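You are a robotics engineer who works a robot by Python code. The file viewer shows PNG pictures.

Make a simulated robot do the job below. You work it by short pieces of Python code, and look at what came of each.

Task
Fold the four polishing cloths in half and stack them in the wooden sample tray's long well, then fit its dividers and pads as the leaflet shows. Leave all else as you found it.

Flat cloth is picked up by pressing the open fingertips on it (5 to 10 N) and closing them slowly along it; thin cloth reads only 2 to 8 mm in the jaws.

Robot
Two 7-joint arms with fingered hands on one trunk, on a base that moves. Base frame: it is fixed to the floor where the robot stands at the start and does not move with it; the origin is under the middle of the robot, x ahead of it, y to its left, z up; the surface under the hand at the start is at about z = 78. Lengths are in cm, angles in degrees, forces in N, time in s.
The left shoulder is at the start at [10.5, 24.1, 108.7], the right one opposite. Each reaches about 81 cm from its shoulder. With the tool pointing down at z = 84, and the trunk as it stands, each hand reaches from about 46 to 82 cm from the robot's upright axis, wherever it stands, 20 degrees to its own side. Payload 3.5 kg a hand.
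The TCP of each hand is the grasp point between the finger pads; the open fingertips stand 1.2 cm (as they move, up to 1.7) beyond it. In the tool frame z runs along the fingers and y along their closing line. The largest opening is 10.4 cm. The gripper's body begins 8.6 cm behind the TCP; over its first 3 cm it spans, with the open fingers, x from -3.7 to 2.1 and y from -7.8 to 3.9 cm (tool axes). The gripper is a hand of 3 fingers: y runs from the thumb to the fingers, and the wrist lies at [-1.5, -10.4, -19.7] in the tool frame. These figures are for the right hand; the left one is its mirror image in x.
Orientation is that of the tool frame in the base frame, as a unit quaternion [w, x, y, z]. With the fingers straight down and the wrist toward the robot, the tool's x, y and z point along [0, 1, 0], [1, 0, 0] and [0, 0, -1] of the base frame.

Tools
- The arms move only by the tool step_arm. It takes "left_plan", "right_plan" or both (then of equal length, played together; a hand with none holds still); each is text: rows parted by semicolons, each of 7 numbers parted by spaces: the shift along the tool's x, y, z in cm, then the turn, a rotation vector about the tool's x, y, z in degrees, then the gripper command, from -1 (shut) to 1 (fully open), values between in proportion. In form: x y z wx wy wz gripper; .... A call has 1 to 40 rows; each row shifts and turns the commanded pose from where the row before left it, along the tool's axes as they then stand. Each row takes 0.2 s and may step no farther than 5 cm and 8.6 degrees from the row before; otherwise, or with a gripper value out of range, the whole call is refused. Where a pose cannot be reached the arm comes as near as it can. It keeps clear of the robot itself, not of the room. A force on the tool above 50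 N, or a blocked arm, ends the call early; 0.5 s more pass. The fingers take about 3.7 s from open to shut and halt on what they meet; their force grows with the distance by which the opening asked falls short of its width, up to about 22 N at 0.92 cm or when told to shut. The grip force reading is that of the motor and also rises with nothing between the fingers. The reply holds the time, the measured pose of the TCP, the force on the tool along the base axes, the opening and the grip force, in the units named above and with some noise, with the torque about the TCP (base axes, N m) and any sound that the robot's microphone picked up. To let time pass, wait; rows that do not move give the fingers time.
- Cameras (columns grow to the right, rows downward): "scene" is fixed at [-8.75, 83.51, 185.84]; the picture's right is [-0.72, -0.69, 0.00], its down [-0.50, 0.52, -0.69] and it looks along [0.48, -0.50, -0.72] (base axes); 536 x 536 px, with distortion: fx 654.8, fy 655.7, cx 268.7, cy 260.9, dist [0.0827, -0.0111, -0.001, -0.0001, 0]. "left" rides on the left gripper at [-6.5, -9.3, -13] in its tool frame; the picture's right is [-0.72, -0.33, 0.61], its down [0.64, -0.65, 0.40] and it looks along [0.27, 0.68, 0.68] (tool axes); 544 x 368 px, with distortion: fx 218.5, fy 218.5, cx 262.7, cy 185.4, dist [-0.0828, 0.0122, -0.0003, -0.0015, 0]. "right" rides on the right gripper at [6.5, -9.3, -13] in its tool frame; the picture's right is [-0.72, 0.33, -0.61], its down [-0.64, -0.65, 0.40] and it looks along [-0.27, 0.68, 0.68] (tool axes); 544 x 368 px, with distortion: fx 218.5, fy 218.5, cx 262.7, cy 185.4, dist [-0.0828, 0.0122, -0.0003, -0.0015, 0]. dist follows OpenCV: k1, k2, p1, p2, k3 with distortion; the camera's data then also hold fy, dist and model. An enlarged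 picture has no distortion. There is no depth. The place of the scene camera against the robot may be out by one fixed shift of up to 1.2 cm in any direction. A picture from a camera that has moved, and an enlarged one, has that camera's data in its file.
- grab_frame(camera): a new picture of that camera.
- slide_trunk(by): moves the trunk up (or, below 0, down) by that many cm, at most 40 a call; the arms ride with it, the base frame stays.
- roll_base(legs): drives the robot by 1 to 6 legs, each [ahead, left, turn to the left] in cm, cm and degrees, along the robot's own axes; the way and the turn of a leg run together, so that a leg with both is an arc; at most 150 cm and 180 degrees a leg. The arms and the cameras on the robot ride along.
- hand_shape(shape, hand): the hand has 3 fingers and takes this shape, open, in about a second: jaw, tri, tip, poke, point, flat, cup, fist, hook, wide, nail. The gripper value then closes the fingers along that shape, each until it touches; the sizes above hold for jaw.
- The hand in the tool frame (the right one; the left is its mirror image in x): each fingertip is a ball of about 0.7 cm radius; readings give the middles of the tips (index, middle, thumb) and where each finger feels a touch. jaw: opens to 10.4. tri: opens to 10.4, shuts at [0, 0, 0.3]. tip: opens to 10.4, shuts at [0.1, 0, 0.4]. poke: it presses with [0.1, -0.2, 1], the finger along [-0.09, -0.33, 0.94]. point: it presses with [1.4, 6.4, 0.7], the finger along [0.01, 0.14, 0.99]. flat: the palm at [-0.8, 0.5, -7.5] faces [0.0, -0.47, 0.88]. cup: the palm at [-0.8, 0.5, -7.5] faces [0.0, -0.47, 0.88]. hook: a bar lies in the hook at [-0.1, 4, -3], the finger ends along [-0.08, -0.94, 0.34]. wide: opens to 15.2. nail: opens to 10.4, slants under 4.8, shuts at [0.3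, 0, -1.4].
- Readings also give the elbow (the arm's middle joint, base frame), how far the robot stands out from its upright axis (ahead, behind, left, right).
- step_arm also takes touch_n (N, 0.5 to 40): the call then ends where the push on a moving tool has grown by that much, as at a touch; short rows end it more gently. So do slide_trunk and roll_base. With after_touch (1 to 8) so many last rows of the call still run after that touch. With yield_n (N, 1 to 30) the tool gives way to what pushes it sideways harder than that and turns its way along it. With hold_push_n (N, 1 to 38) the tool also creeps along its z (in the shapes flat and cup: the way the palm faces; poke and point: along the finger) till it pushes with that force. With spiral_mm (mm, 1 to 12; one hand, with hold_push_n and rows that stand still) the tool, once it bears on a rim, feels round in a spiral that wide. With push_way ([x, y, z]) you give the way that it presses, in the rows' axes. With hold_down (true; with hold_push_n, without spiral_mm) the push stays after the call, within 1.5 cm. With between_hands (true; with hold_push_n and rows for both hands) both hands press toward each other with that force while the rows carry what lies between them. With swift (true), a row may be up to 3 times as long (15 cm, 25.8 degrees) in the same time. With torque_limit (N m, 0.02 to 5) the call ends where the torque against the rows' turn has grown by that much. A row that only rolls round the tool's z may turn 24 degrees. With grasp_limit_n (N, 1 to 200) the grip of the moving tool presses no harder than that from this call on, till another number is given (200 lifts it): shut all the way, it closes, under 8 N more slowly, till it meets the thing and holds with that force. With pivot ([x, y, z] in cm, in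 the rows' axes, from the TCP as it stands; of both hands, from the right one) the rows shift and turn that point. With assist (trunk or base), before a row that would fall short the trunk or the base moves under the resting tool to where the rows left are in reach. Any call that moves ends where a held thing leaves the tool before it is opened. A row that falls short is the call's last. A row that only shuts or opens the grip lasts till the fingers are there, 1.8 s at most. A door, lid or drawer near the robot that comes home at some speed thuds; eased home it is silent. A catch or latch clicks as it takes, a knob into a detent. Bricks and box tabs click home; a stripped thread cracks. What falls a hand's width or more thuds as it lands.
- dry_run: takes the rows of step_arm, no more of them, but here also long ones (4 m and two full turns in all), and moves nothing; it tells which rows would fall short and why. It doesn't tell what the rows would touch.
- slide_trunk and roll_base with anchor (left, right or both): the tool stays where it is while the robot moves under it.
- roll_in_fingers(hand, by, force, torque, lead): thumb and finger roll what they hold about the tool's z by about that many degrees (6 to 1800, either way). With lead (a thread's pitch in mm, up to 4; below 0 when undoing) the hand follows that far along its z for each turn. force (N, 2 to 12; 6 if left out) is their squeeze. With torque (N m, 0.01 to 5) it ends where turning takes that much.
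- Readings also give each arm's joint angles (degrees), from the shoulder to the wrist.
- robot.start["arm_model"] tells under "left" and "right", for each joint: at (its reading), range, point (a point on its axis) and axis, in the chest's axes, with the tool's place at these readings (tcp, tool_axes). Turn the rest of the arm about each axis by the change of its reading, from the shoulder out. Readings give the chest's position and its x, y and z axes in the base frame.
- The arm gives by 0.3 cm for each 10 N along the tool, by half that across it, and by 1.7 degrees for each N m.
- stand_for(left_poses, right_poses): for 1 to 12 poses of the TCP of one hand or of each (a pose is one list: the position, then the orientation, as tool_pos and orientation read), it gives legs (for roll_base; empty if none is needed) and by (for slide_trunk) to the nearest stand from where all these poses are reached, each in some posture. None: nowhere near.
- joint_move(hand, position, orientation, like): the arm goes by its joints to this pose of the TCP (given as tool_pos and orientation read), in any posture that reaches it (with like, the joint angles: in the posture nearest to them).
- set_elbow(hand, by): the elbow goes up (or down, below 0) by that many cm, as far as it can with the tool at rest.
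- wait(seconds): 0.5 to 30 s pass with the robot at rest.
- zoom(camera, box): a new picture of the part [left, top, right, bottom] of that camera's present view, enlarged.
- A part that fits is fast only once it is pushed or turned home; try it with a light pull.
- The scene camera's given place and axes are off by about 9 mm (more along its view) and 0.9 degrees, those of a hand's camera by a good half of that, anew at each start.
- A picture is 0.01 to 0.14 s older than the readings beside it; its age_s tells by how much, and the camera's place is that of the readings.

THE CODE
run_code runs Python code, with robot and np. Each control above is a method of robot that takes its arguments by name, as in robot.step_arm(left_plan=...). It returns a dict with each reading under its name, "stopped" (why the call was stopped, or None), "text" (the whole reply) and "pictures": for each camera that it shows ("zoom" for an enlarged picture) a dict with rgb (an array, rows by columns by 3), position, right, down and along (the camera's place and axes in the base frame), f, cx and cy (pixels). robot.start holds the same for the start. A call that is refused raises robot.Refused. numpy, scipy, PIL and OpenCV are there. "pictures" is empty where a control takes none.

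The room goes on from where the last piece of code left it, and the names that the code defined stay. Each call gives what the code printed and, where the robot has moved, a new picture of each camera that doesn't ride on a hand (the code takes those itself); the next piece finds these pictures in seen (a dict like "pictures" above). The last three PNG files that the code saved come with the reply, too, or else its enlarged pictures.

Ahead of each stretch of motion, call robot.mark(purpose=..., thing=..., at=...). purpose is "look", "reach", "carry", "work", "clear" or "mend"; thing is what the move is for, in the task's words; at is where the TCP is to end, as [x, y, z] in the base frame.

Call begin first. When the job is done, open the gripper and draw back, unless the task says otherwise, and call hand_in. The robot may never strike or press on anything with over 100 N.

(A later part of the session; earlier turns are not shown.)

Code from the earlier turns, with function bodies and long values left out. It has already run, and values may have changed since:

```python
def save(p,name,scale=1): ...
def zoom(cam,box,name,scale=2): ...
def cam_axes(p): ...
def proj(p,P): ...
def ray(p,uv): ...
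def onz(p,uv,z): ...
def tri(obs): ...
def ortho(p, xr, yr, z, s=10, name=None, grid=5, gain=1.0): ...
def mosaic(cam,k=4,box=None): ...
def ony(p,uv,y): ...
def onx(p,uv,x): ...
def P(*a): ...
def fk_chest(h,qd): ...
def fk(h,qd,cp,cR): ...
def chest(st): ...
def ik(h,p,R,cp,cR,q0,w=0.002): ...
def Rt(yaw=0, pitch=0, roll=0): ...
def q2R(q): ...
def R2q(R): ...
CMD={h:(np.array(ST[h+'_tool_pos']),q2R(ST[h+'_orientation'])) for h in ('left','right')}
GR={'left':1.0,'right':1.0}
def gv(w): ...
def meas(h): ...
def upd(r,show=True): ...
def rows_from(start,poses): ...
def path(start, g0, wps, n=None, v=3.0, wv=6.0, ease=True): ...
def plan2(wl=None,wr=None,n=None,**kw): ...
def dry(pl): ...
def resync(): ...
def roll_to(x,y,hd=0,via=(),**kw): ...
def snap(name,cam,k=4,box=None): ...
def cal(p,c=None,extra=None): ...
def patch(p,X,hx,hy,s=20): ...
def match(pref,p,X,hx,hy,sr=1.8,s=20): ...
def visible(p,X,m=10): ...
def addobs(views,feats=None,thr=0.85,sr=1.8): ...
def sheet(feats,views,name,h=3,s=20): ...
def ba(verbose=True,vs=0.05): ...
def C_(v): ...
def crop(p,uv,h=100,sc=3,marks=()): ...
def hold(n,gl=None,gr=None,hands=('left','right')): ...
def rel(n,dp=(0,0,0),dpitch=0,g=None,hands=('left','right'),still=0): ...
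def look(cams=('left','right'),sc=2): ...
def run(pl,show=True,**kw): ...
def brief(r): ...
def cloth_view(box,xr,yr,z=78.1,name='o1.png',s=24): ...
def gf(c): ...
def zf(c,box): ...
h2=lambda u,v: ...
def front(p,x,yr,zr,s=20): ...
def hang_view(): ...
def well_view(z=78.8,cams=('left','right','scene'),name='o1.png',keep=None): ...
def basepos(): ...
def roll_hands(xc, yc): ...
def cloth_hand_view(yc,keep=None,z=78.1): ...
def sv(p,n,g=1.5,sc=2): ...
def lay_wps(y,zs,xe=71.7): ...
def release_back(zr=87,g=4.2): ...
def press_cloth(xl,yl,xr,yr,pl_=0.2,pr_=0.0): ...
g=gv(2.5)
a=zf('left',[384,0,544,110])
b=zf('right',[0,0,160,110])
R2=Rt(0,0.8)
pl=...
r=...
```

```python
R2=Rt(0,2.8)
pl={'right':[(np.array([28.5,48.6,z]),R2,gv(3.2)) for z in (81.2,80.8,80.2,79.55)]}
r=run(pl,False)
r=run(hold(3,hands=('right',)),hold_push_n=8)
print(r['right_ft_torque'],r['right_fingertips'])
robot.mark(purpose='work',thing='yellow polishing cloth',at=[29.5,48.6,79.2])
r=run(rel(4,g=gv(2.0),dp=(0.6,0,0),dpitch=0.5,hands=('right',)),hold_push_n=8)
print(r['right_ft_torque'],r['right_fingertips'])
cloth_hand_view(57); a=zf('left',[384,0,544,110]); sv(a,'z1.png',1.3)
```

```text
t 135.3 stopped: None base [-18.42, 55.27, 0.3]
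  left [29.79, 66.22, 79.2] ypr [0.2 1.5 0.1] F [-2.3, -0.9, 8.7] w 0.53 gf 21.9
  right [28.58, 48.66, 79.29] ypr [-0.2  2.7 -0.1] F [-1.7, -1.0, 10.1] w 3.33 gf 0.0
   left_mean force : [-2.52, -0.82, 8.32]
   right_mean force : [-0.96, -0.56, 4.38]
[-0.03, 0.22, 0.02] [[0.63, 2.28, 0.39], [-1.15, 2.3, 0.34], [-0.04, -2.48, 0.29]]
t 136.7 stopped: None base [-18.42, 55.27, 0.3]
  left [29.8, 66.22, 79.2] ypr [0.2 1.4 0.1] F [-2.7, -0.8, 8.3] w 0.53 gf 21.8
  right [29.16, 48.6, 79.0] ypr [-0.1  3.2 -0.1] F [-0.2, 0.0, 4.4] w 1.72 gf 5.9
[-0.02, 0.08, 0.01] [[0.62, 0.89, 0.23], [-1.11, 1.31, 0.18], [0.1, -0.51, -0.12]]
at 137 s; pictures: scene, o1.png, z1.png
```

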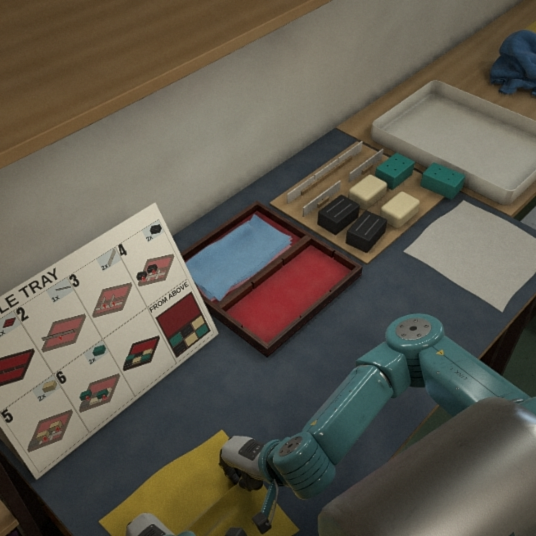

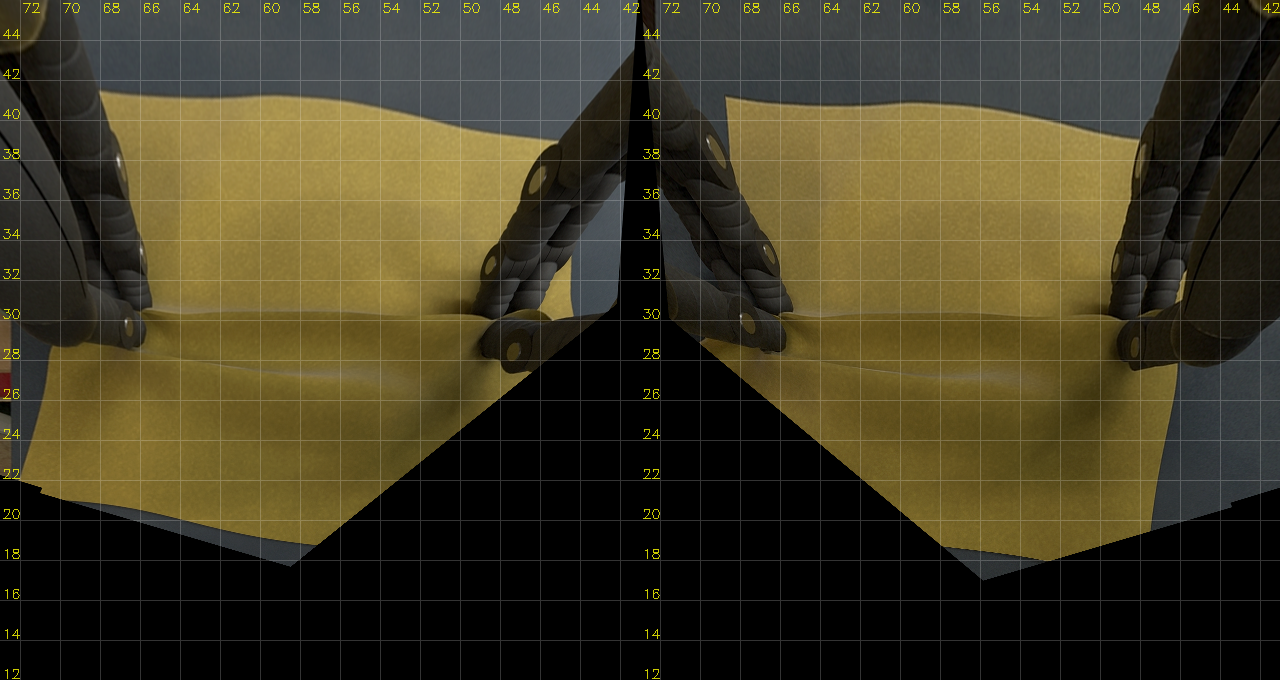

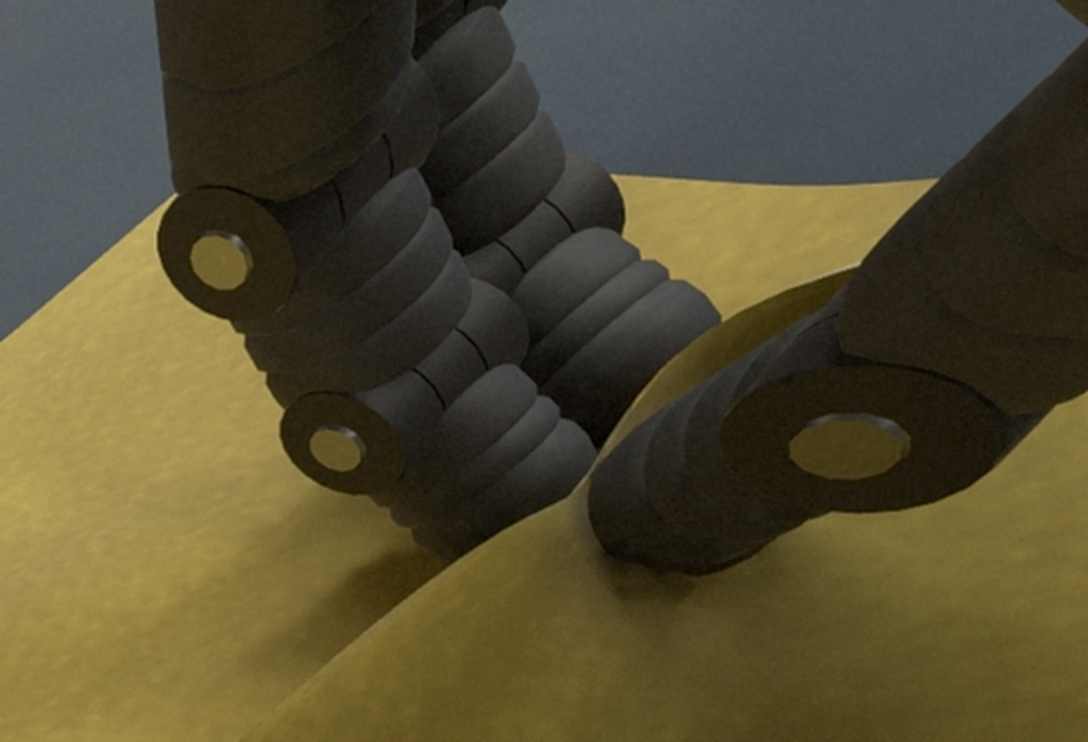

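```python
r=run(rel(3,g=-1,hands=('right',),still=2),hold_push_n=6)
pl=plan2([(CMD['left'][0]+[0,0,4.4],Rt(),-1)],[(CMD['right'][0]+[0.2,0,4.4],Rt(),-1)],n=5)
r=run(pl)
cloth_hand_view(57); look()
```

```text
t 138.2 stopped: None base [-18.42, 55.28, 0.3]
  left [29.8, 66.23, 79.2] ypr [ 0.2  1.5 -0. ] F [-2.6, -2.1, 8.6] w 0.53 gf 22.0
  right [29.22, 48.74, 79.14] ypr [-0.   3.5  0.1] F [0.3, 3.4, 5.7] w 0.49 gf 22.2
   left_mean force : [-2.58, -0.96, 8.49]
   right_mean force : [-0.12, 0.26, 6.34]
t 139.8 stopped: None base [-18.42, 55.27, 0.3]
  left [29.82, 66.25, 83.28] ypr [ 0.1 -0.1  0.1] F [-0.1, -1.8, 0.1] w 0.2 gf 22.0
  right [29.37, 48.68, 83.27] ypr [-0.  -0.1 -0.1] F [0.1, 1.7, -0.3] w 0.17 gf 21.6
at 140 s; pictures: scene, o1.png, l.png, r.png
```

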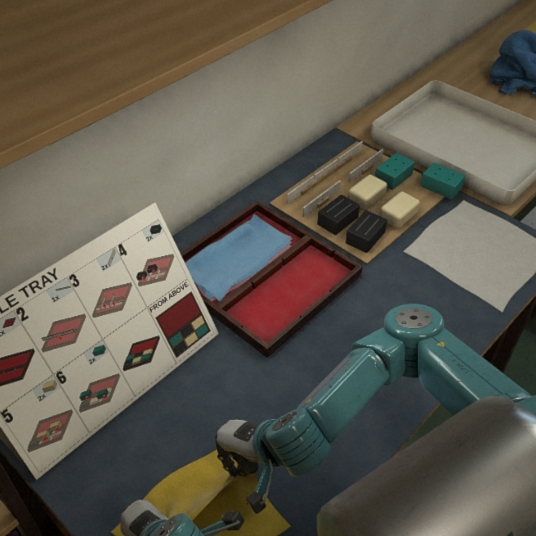

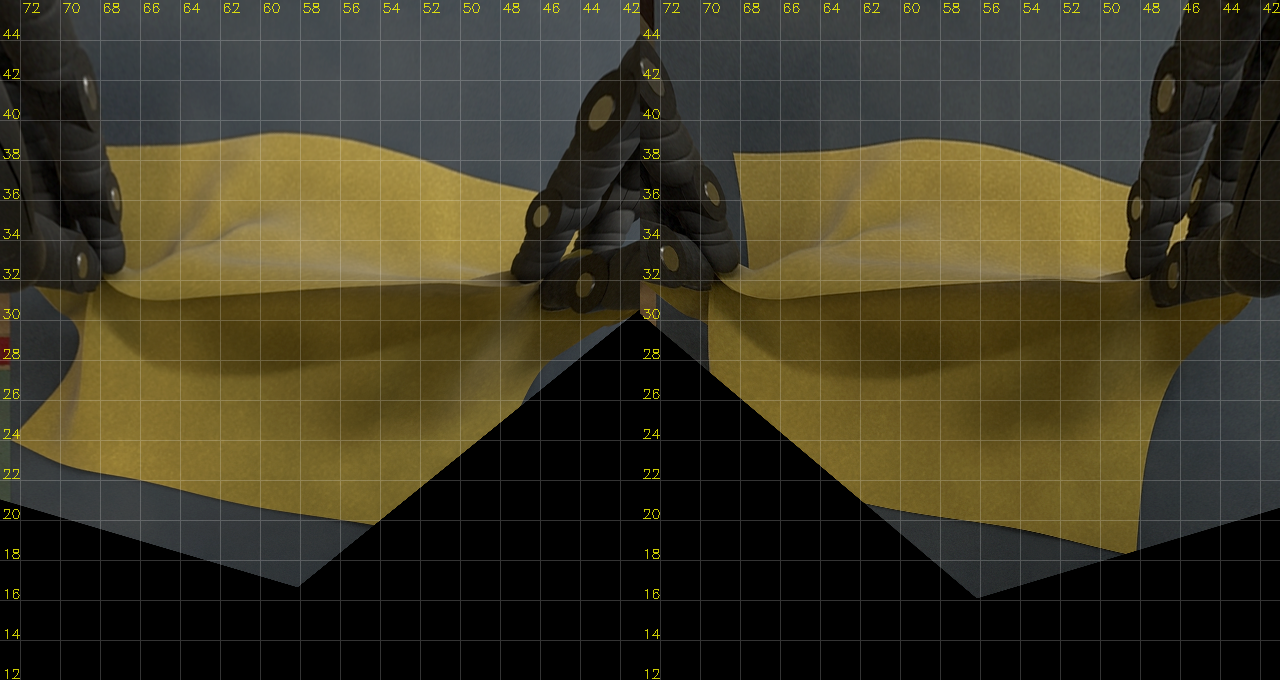

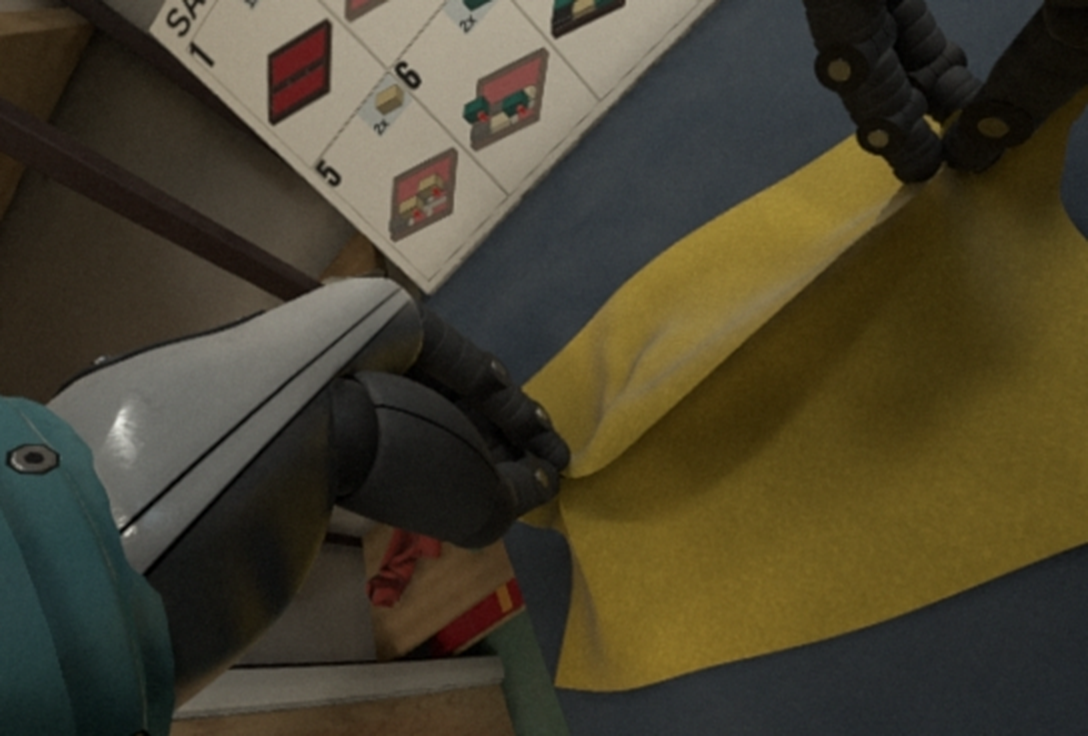

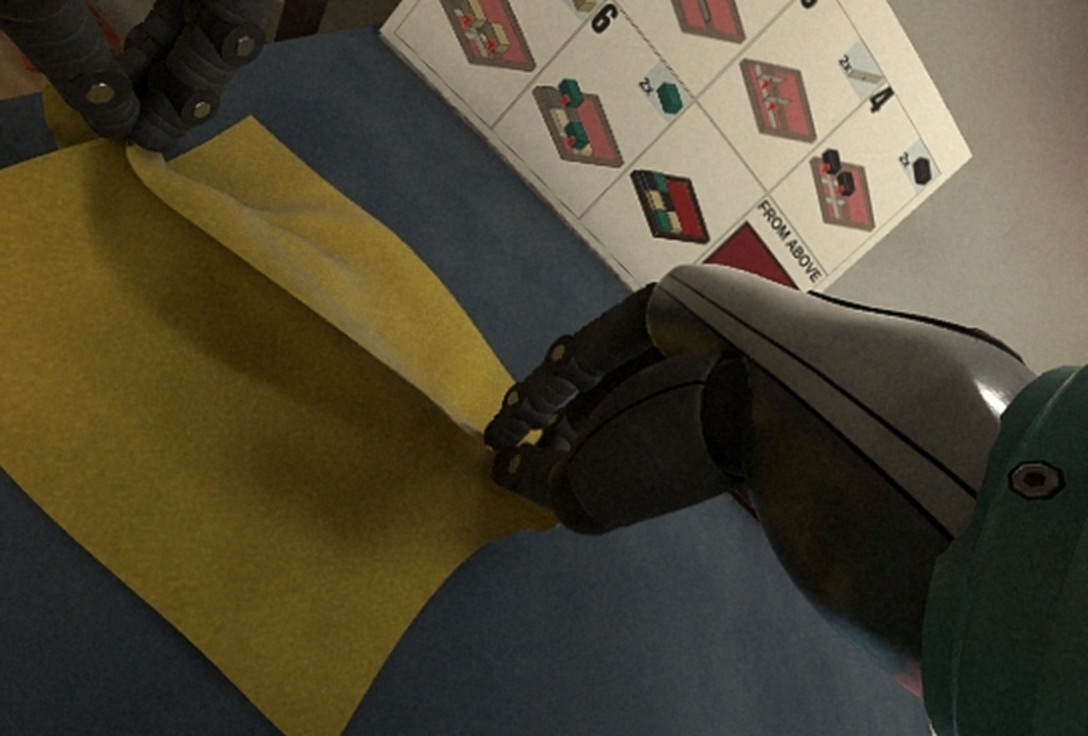

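```python
robot.mark(purpose='mend',thing='yellow polishing cloth',at=[27.6,48.8,79.2])
p,R=CMD['right']; pl_,Rl=CMD['left']
pl={'right':[(np.array([x,48.7,z]),Rt(0,1),gg) for x,z,gg in ((29.0,83.0,-1),(28.5,82.5,-1),(28.2,82.2,gv(1.5)),(28.0,82.0,gv(3)),(27.8,82,gv(4.4)),(27.8,82,gv(4.4)),(27.8,82,gv(4.4)))],
    'left':[(pl_+[0,0,-dz],Rl,-1) for dz in (0.3,0.7,1.0,1.2,1.2,1.2,1.2)]}
r=run(pl)
cloth_hand_view(57); look()
```

```text
t 141.6 stopped: None base [-18.42, 55.27, 0.3]
  left [29.89, 66.28, 82.01] ypr [ 0.1 -0.1  0.1] F [0.1, -0.1, 0.4] w 0.2 gf 22.1
  right [27.91, 48.61, 81.98] ypr [ 0.   0.6 -0.2] F [-0.1, 0.1, 0.6] w 4.09 gf 0.0
   left_mean force : [0.13, -0.15, 0.4]
   right_mean force : [-0.1, 0.04, 0.63]
at 142 s; pictures: scene, o1.png, l.png, r.png
```

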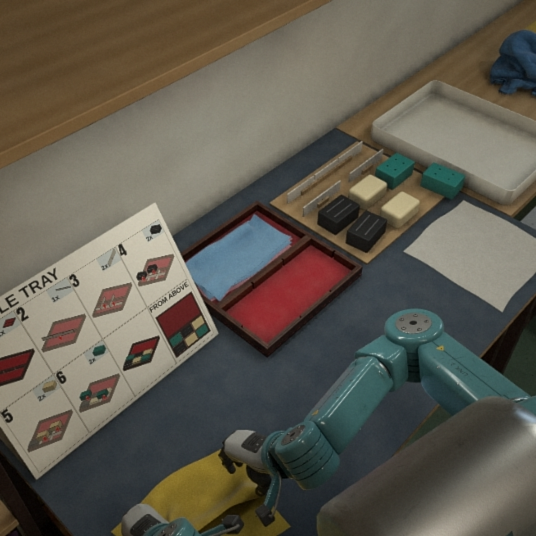

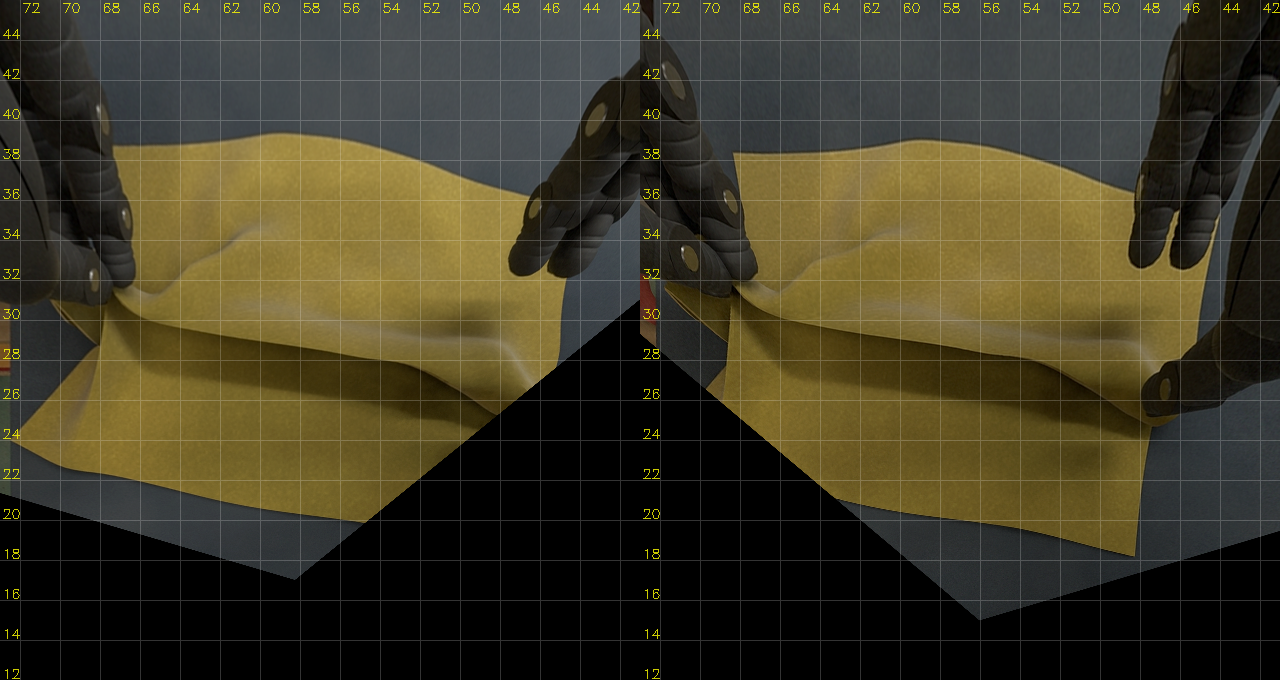

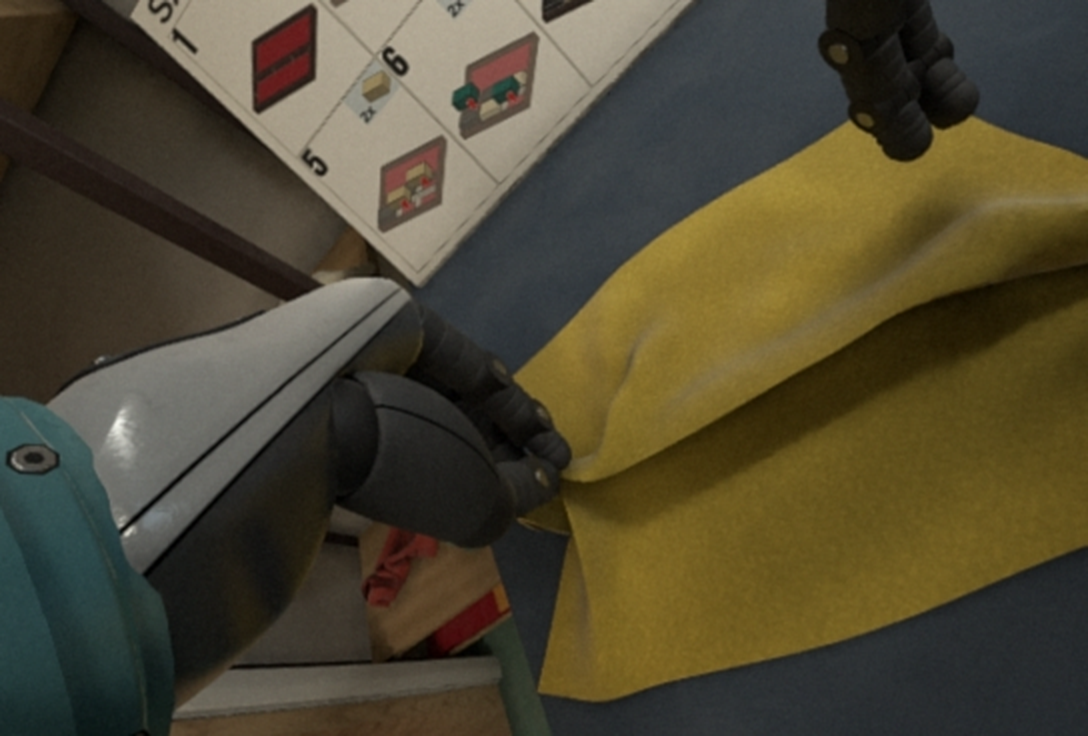

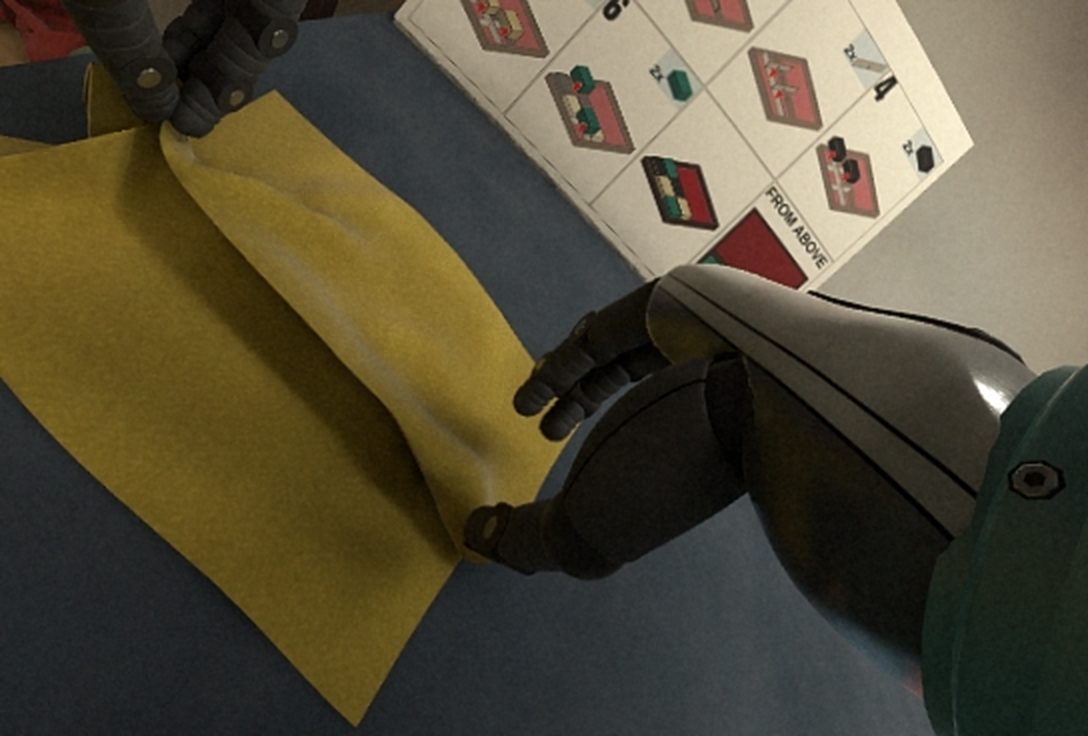

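```python
R2=Rt(-8,4)
pl=plan2(None,[((25.6,49.2,81.8),Rt(-6,3),gv(3.2)),((24.8,49.3,81.0),R2,gv(3.0)),((24.8,49.3,79.75),R2,gv(3.0))],n=6)
dry(pl); r=run(pl)
cloth_hand_view(57); a=zf('left',[384,30,544,170]); sv(a,'z1.png',1.3); b=zf('right',[190,170,330,290]); sv(b,'z2.png',1.3)
```

```text
every row is in reach
right fingertips at the last pose, as now bent (base frame): [[27.8, 49.5, 79.5], [27.5, 47.8, 79.5], [21.8, 49.8, 79.2]]
t 143.2 stopped: None base [-18.42, 55.27, 0.3]
  left [29.89, 66.26, 82.02] ypr [ 0.1 -0.1  0.1] F [0.0, -0.1, 0.5] w 0.2 gf 22.2
  right [24.76, 49.35, 79.69] ypr [-7.9  4.2 -0.2] F [-0.4, 0.1, 0.1] w 2.94 gf 0.1
at 143 s; pictures: scene, o1.png, z1.png, z2.png
```

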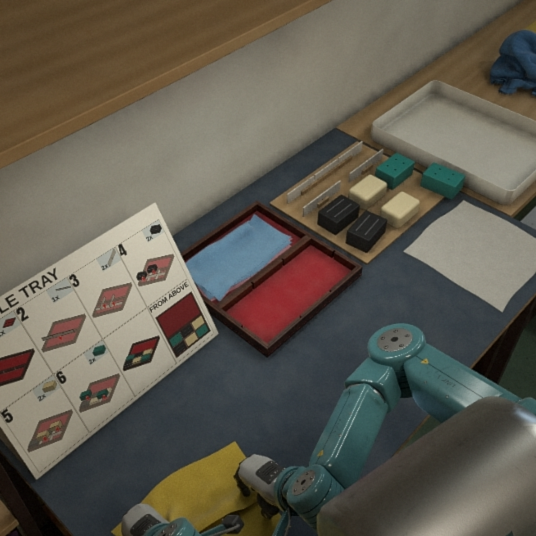

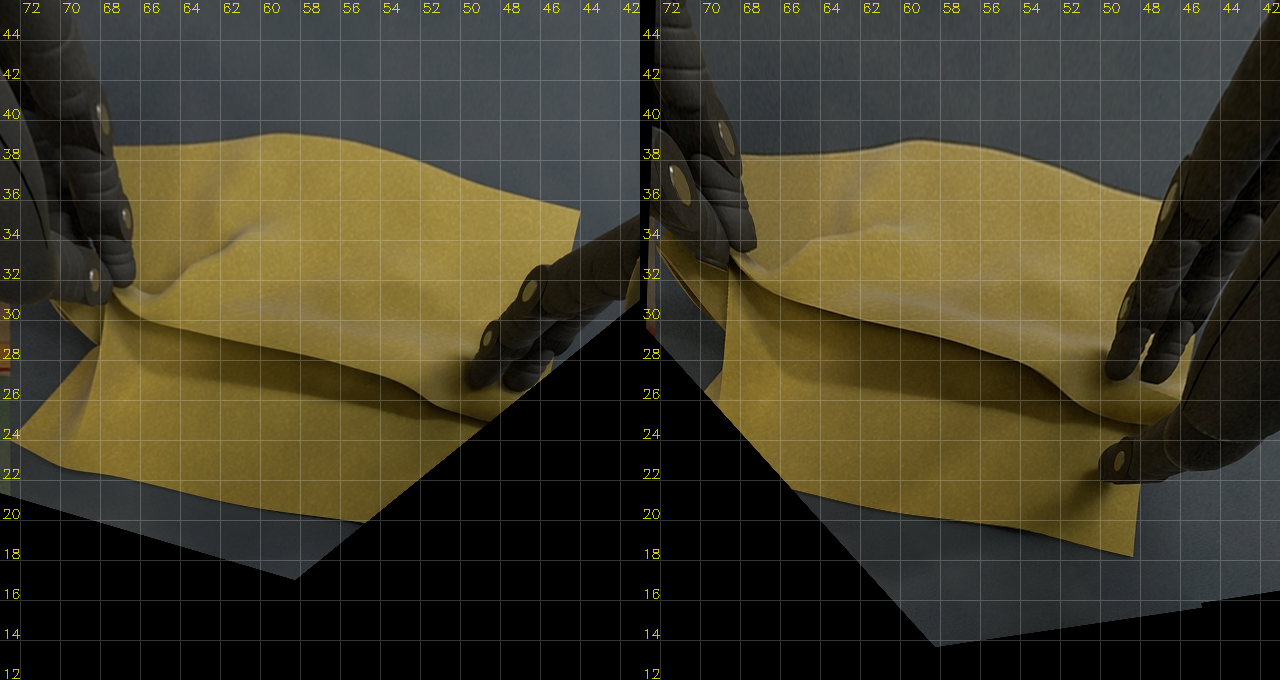

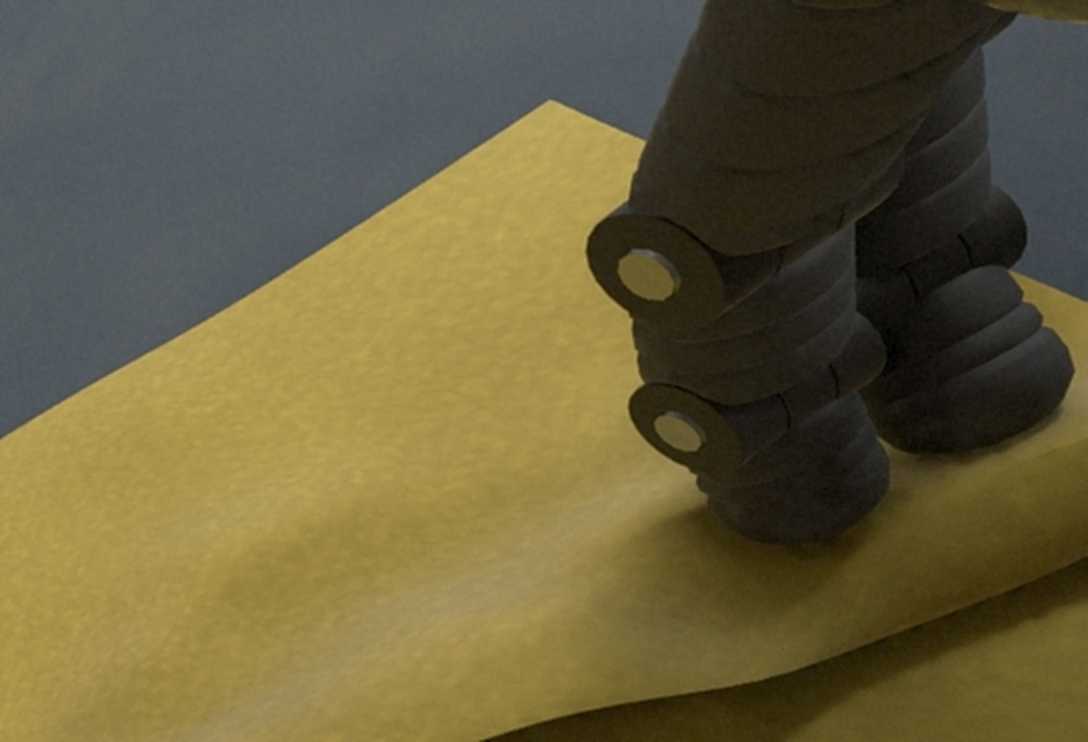

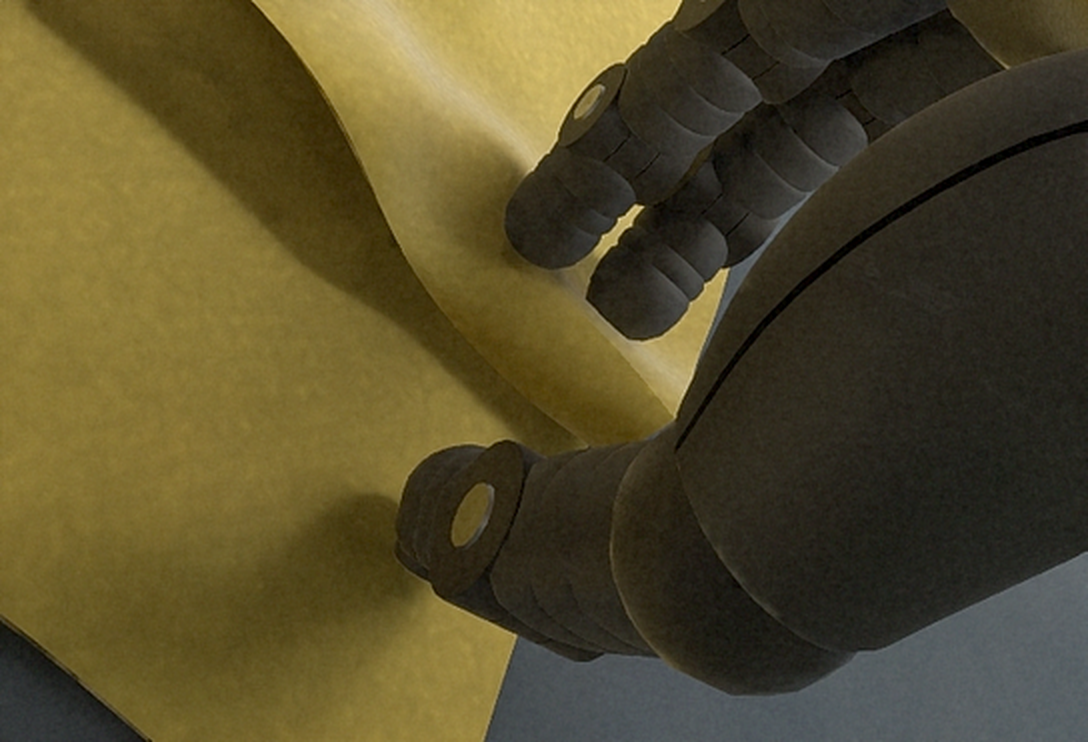

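```python
robot.mark(purpose='work',thing='yellow polishing cloth',at=[25.0,49.3,79.3])
p,R=CMD['right']; R2=Rt(-8,6)
r=run({'right':[(p+[0.1,0,-0.2],R2,GR['right'])]*3},hold_push_n=5); print(r['right_ft_torque'])
r=run(rel(4,g=gv(1.7),dp=(0.35,0,0),hands=('right',)),hold_push_n=5); print(r['right_ft_torque'],r['right_fingertips'])
cloth_hand_view(57); a=zf('left',[384,30,544,170]); sv(a,'z1.png',1.3); b=zf('right',[190,170,330,290]); sv(b,'z2.png',1.3)
```

```text
t 144.2 stopped: None base [-18.42, 55.27, 0.3]
  left [29.81, 66.27, 82.05] ypr [ 0.1 -0.1  0.1] F [-0.1, -0.2, 0.1] w 0.2 gf 22.4
  right [24.85, 49.38, 79.49] ypr [-8.   6.2  0.2] F [-2.3, 0.0, 7.6] w 3.14 gf 0.0
   left_mean force : [0.05, -0.24, 0.25]
   right_mean force : [-2.04, 0.14, 6.86]
[0.05, 0.16, 0.0]
t 145.8 stopped: None base [-18.42, 55.27, 0.3]
  left [29.82, 66.28, 82.04] ypr [ 0.1 -0.1  0.1] F [-0.1, -0.2, -0.1] w 0.2 gf 21.8
  right [25.23, 49.33, 79.23] ypr [-8.1  6.3 -0. ] F [0.1, 0.2, 1.2] w 1.78 gf 3.9
[-0.08, -0.05, -0.04] [[0.55, 1.22, 0.26], [-1.14, 1.61, 0.33], [0.04, -0.96, 0.1]]
at 146 s; pictures: scene, o1.png, z1.png, z2.png
```

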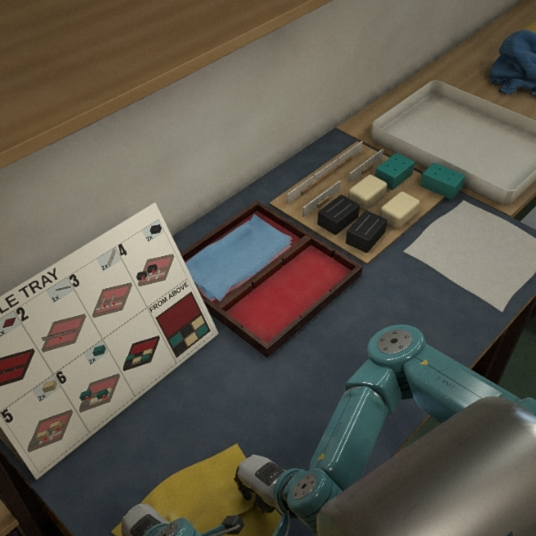

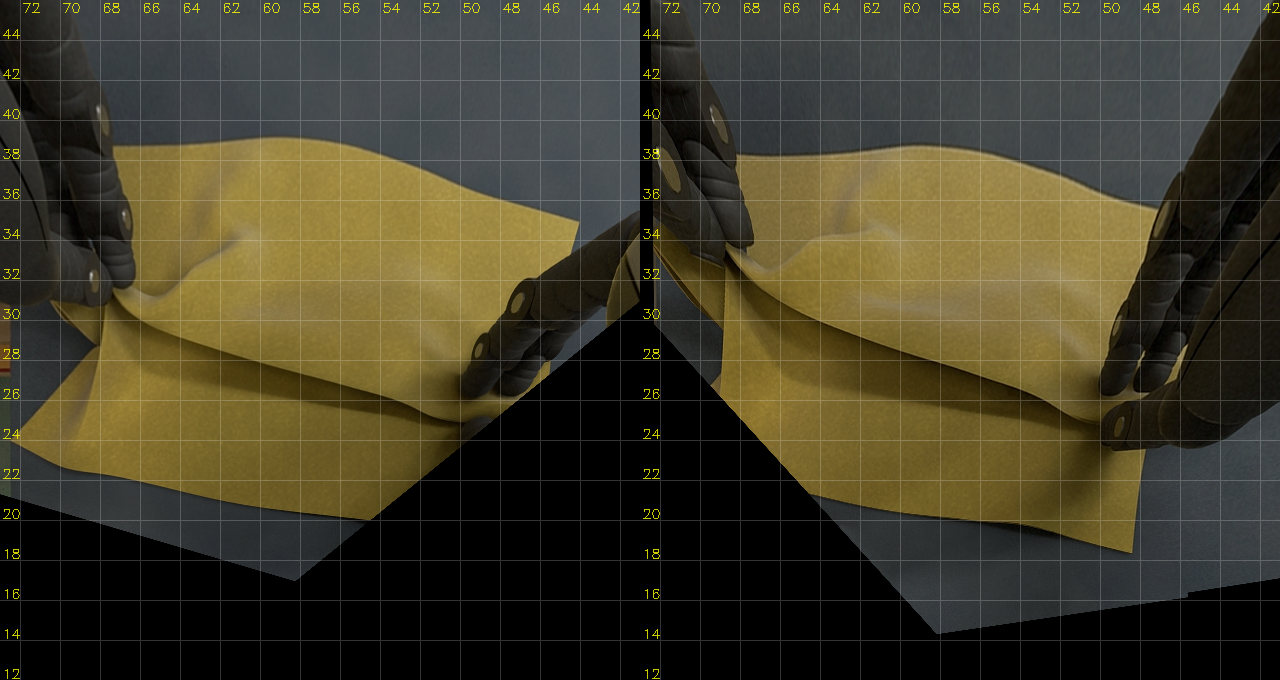

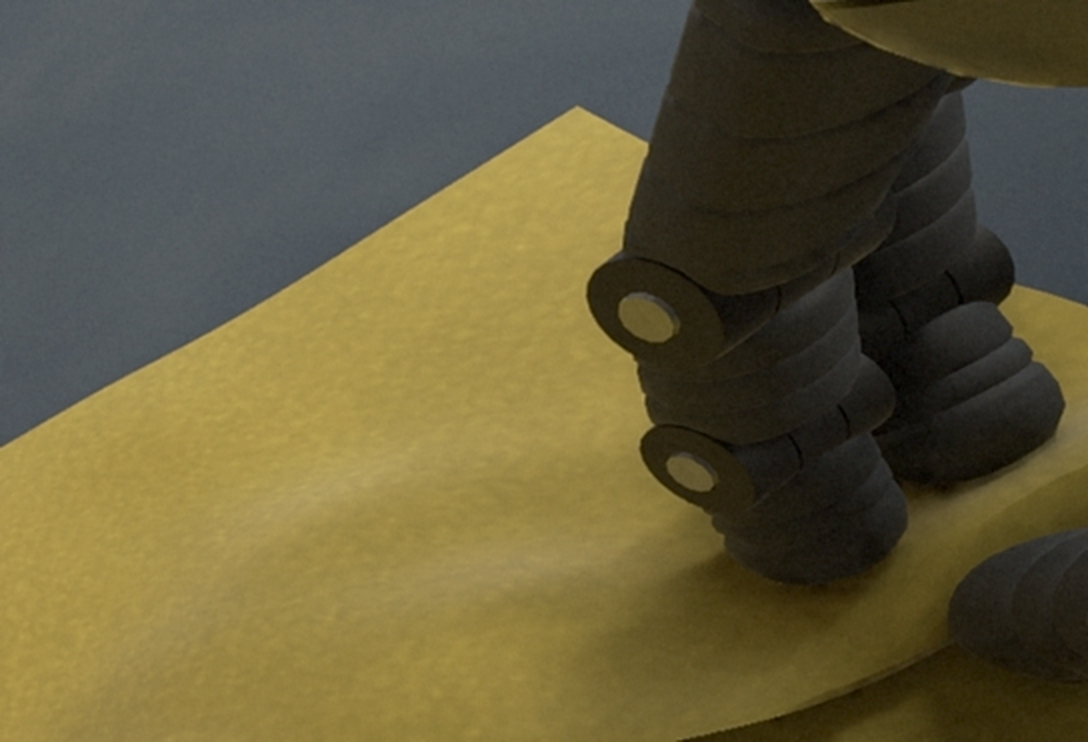

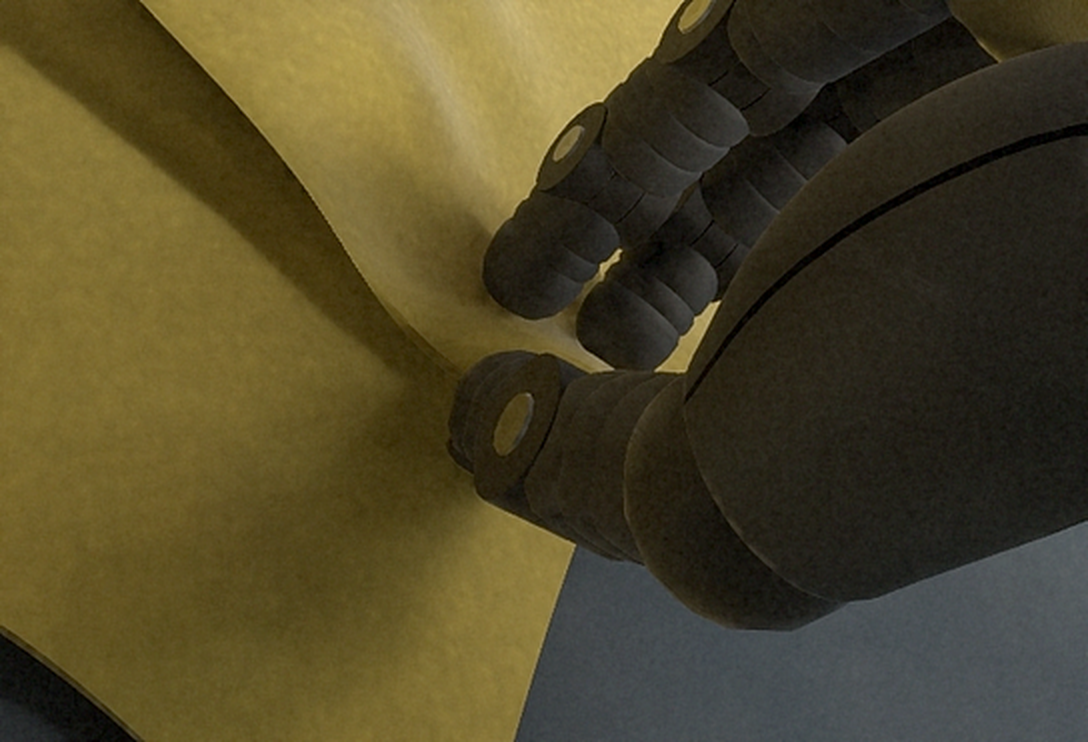

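```python
r=run(rel(5,g=-1,hands=('right',),still=2),hold_push_n=6); print(r['right_ft_torque'],r['right_fingertips'])
cloth_hand_view(57); a=zf('left',[384,30,544,170]); sv(a,'z1.png',1.3); b=zf('right',[190,170,330,290]); sv(b,'z2.png',1.3)
```

```text
t 148.1 stopped: None base [-18.42, 55.27, 0.3]
  left [29.81, 66.28, 82.05] ypr [ 0.1 -0.1  0.1] F [-0.1, -0.3, 0.0] w 0.2 gf 22.3
  right [25.28, 49.37, 79.23] ypr [-8.   6.5  0.1] F [-0.5, 0.8, 6.4] w 0.76 gf 21.5
   left_mean force : [-0.11, -0.33, 0.02]
   right_mean force : [-0.24, 0.14, 5.81]
[-0.03, -0.06, 0.01] [[0.56, 1.02, 0.26], [-1.07, 0.94, 0.28], [0.11, -0.5, 0.03]]
at 148 s; pictures: scene, o1.png, z1.png, z2.png
```

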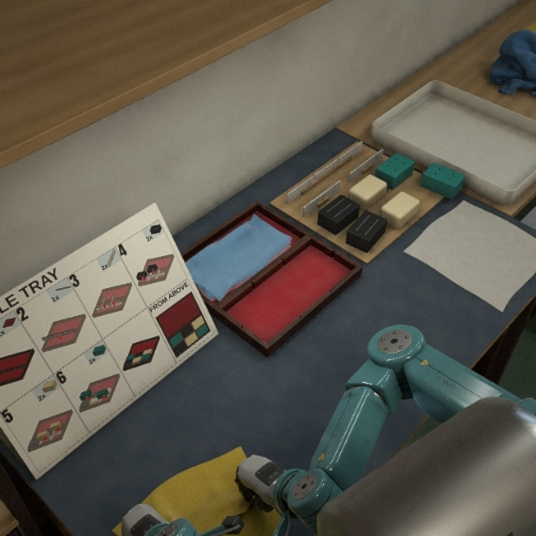

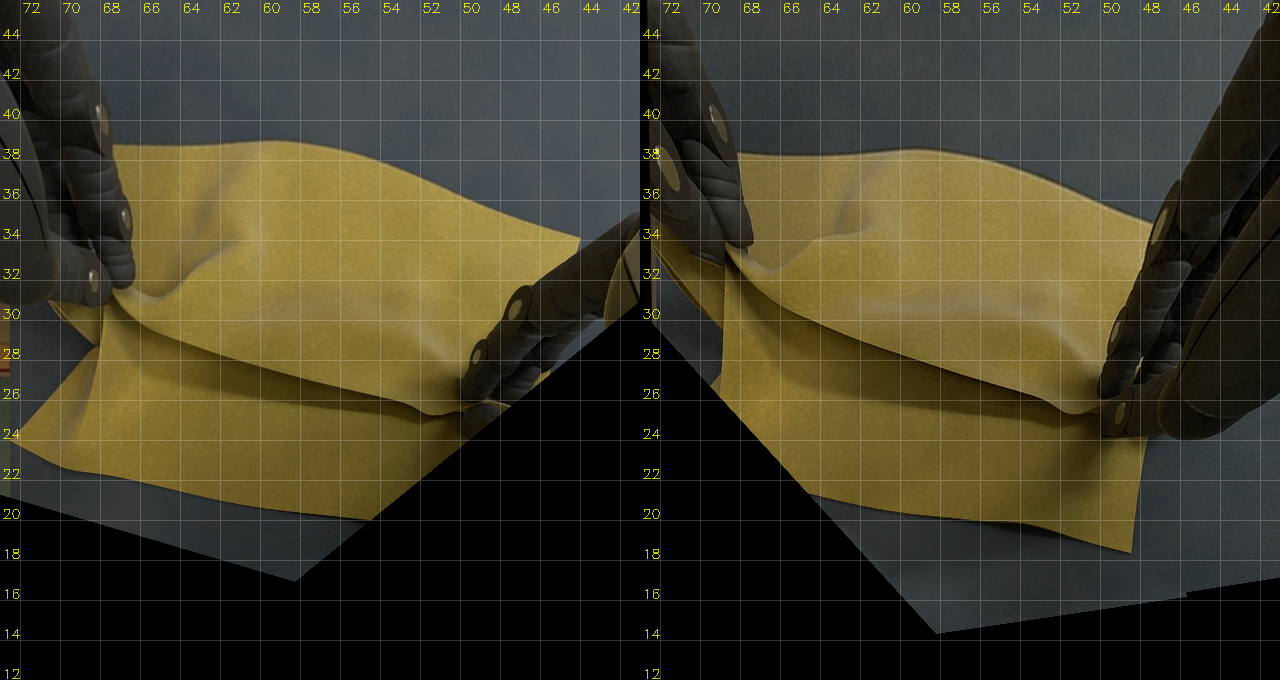

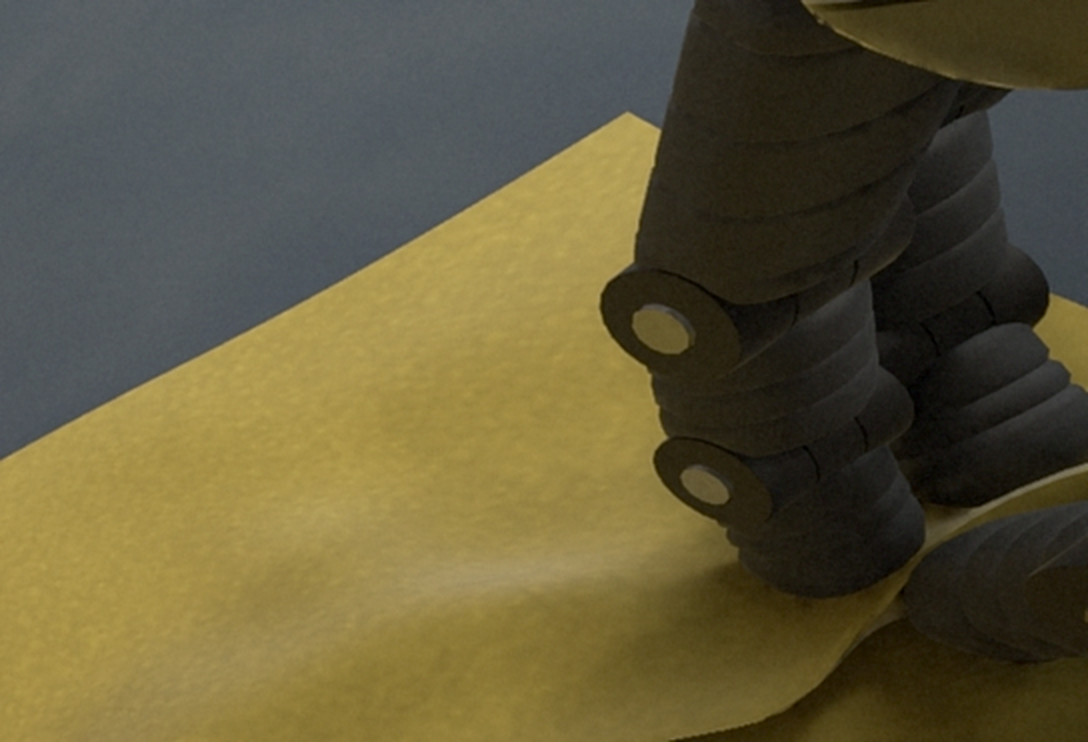

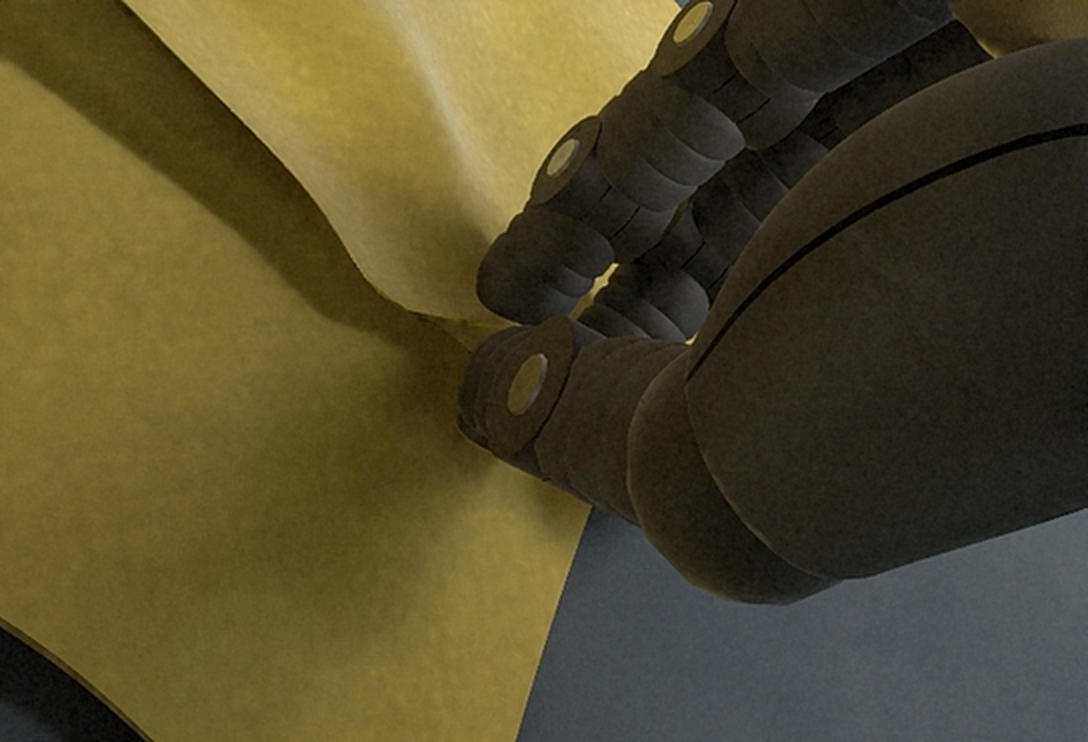

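```python
pl=plan2([((30.0,66.3,84.3),Rt(),-1)],[((25.6,49.3,81.5),Rt(-5,4),-1),((27.2,49.0,84.5),Rt(0,0),-1)],n=6)
dry(pl); r=run(pl)
cloth_hand_view(57); look()
```

```text
every row is in reach
left fingertips at the last pose, as now bent (base frame): [[30.4, 65.7, 84.0], [30.8, 67.5, 83.8], [29.8, 66.6, 84.2]]
right fingertips at the last pose, as now bent (base frame): [[28.2, 49.6, 83.9], [28.2, 47.9, 83.9], [26.7, 49.1, 84.1]]
t 149.8 stopped: None base [-18.42, 55.27, 0.3]
  left [30.0, 66.33, 84.26] ypr [ 0.1 -0.1  0.1] F [-0.3, -0.6, 0.2] w 0.2 gf 22.5
  right [27.23, 49.0, 84.26] ypr [-0.2 -0.4  0.1] F [0.1, 0.6, -0.6] w 0.53 gf 21.7
at 150 s; pictures: scene, o1.png, l.png, r.png
```

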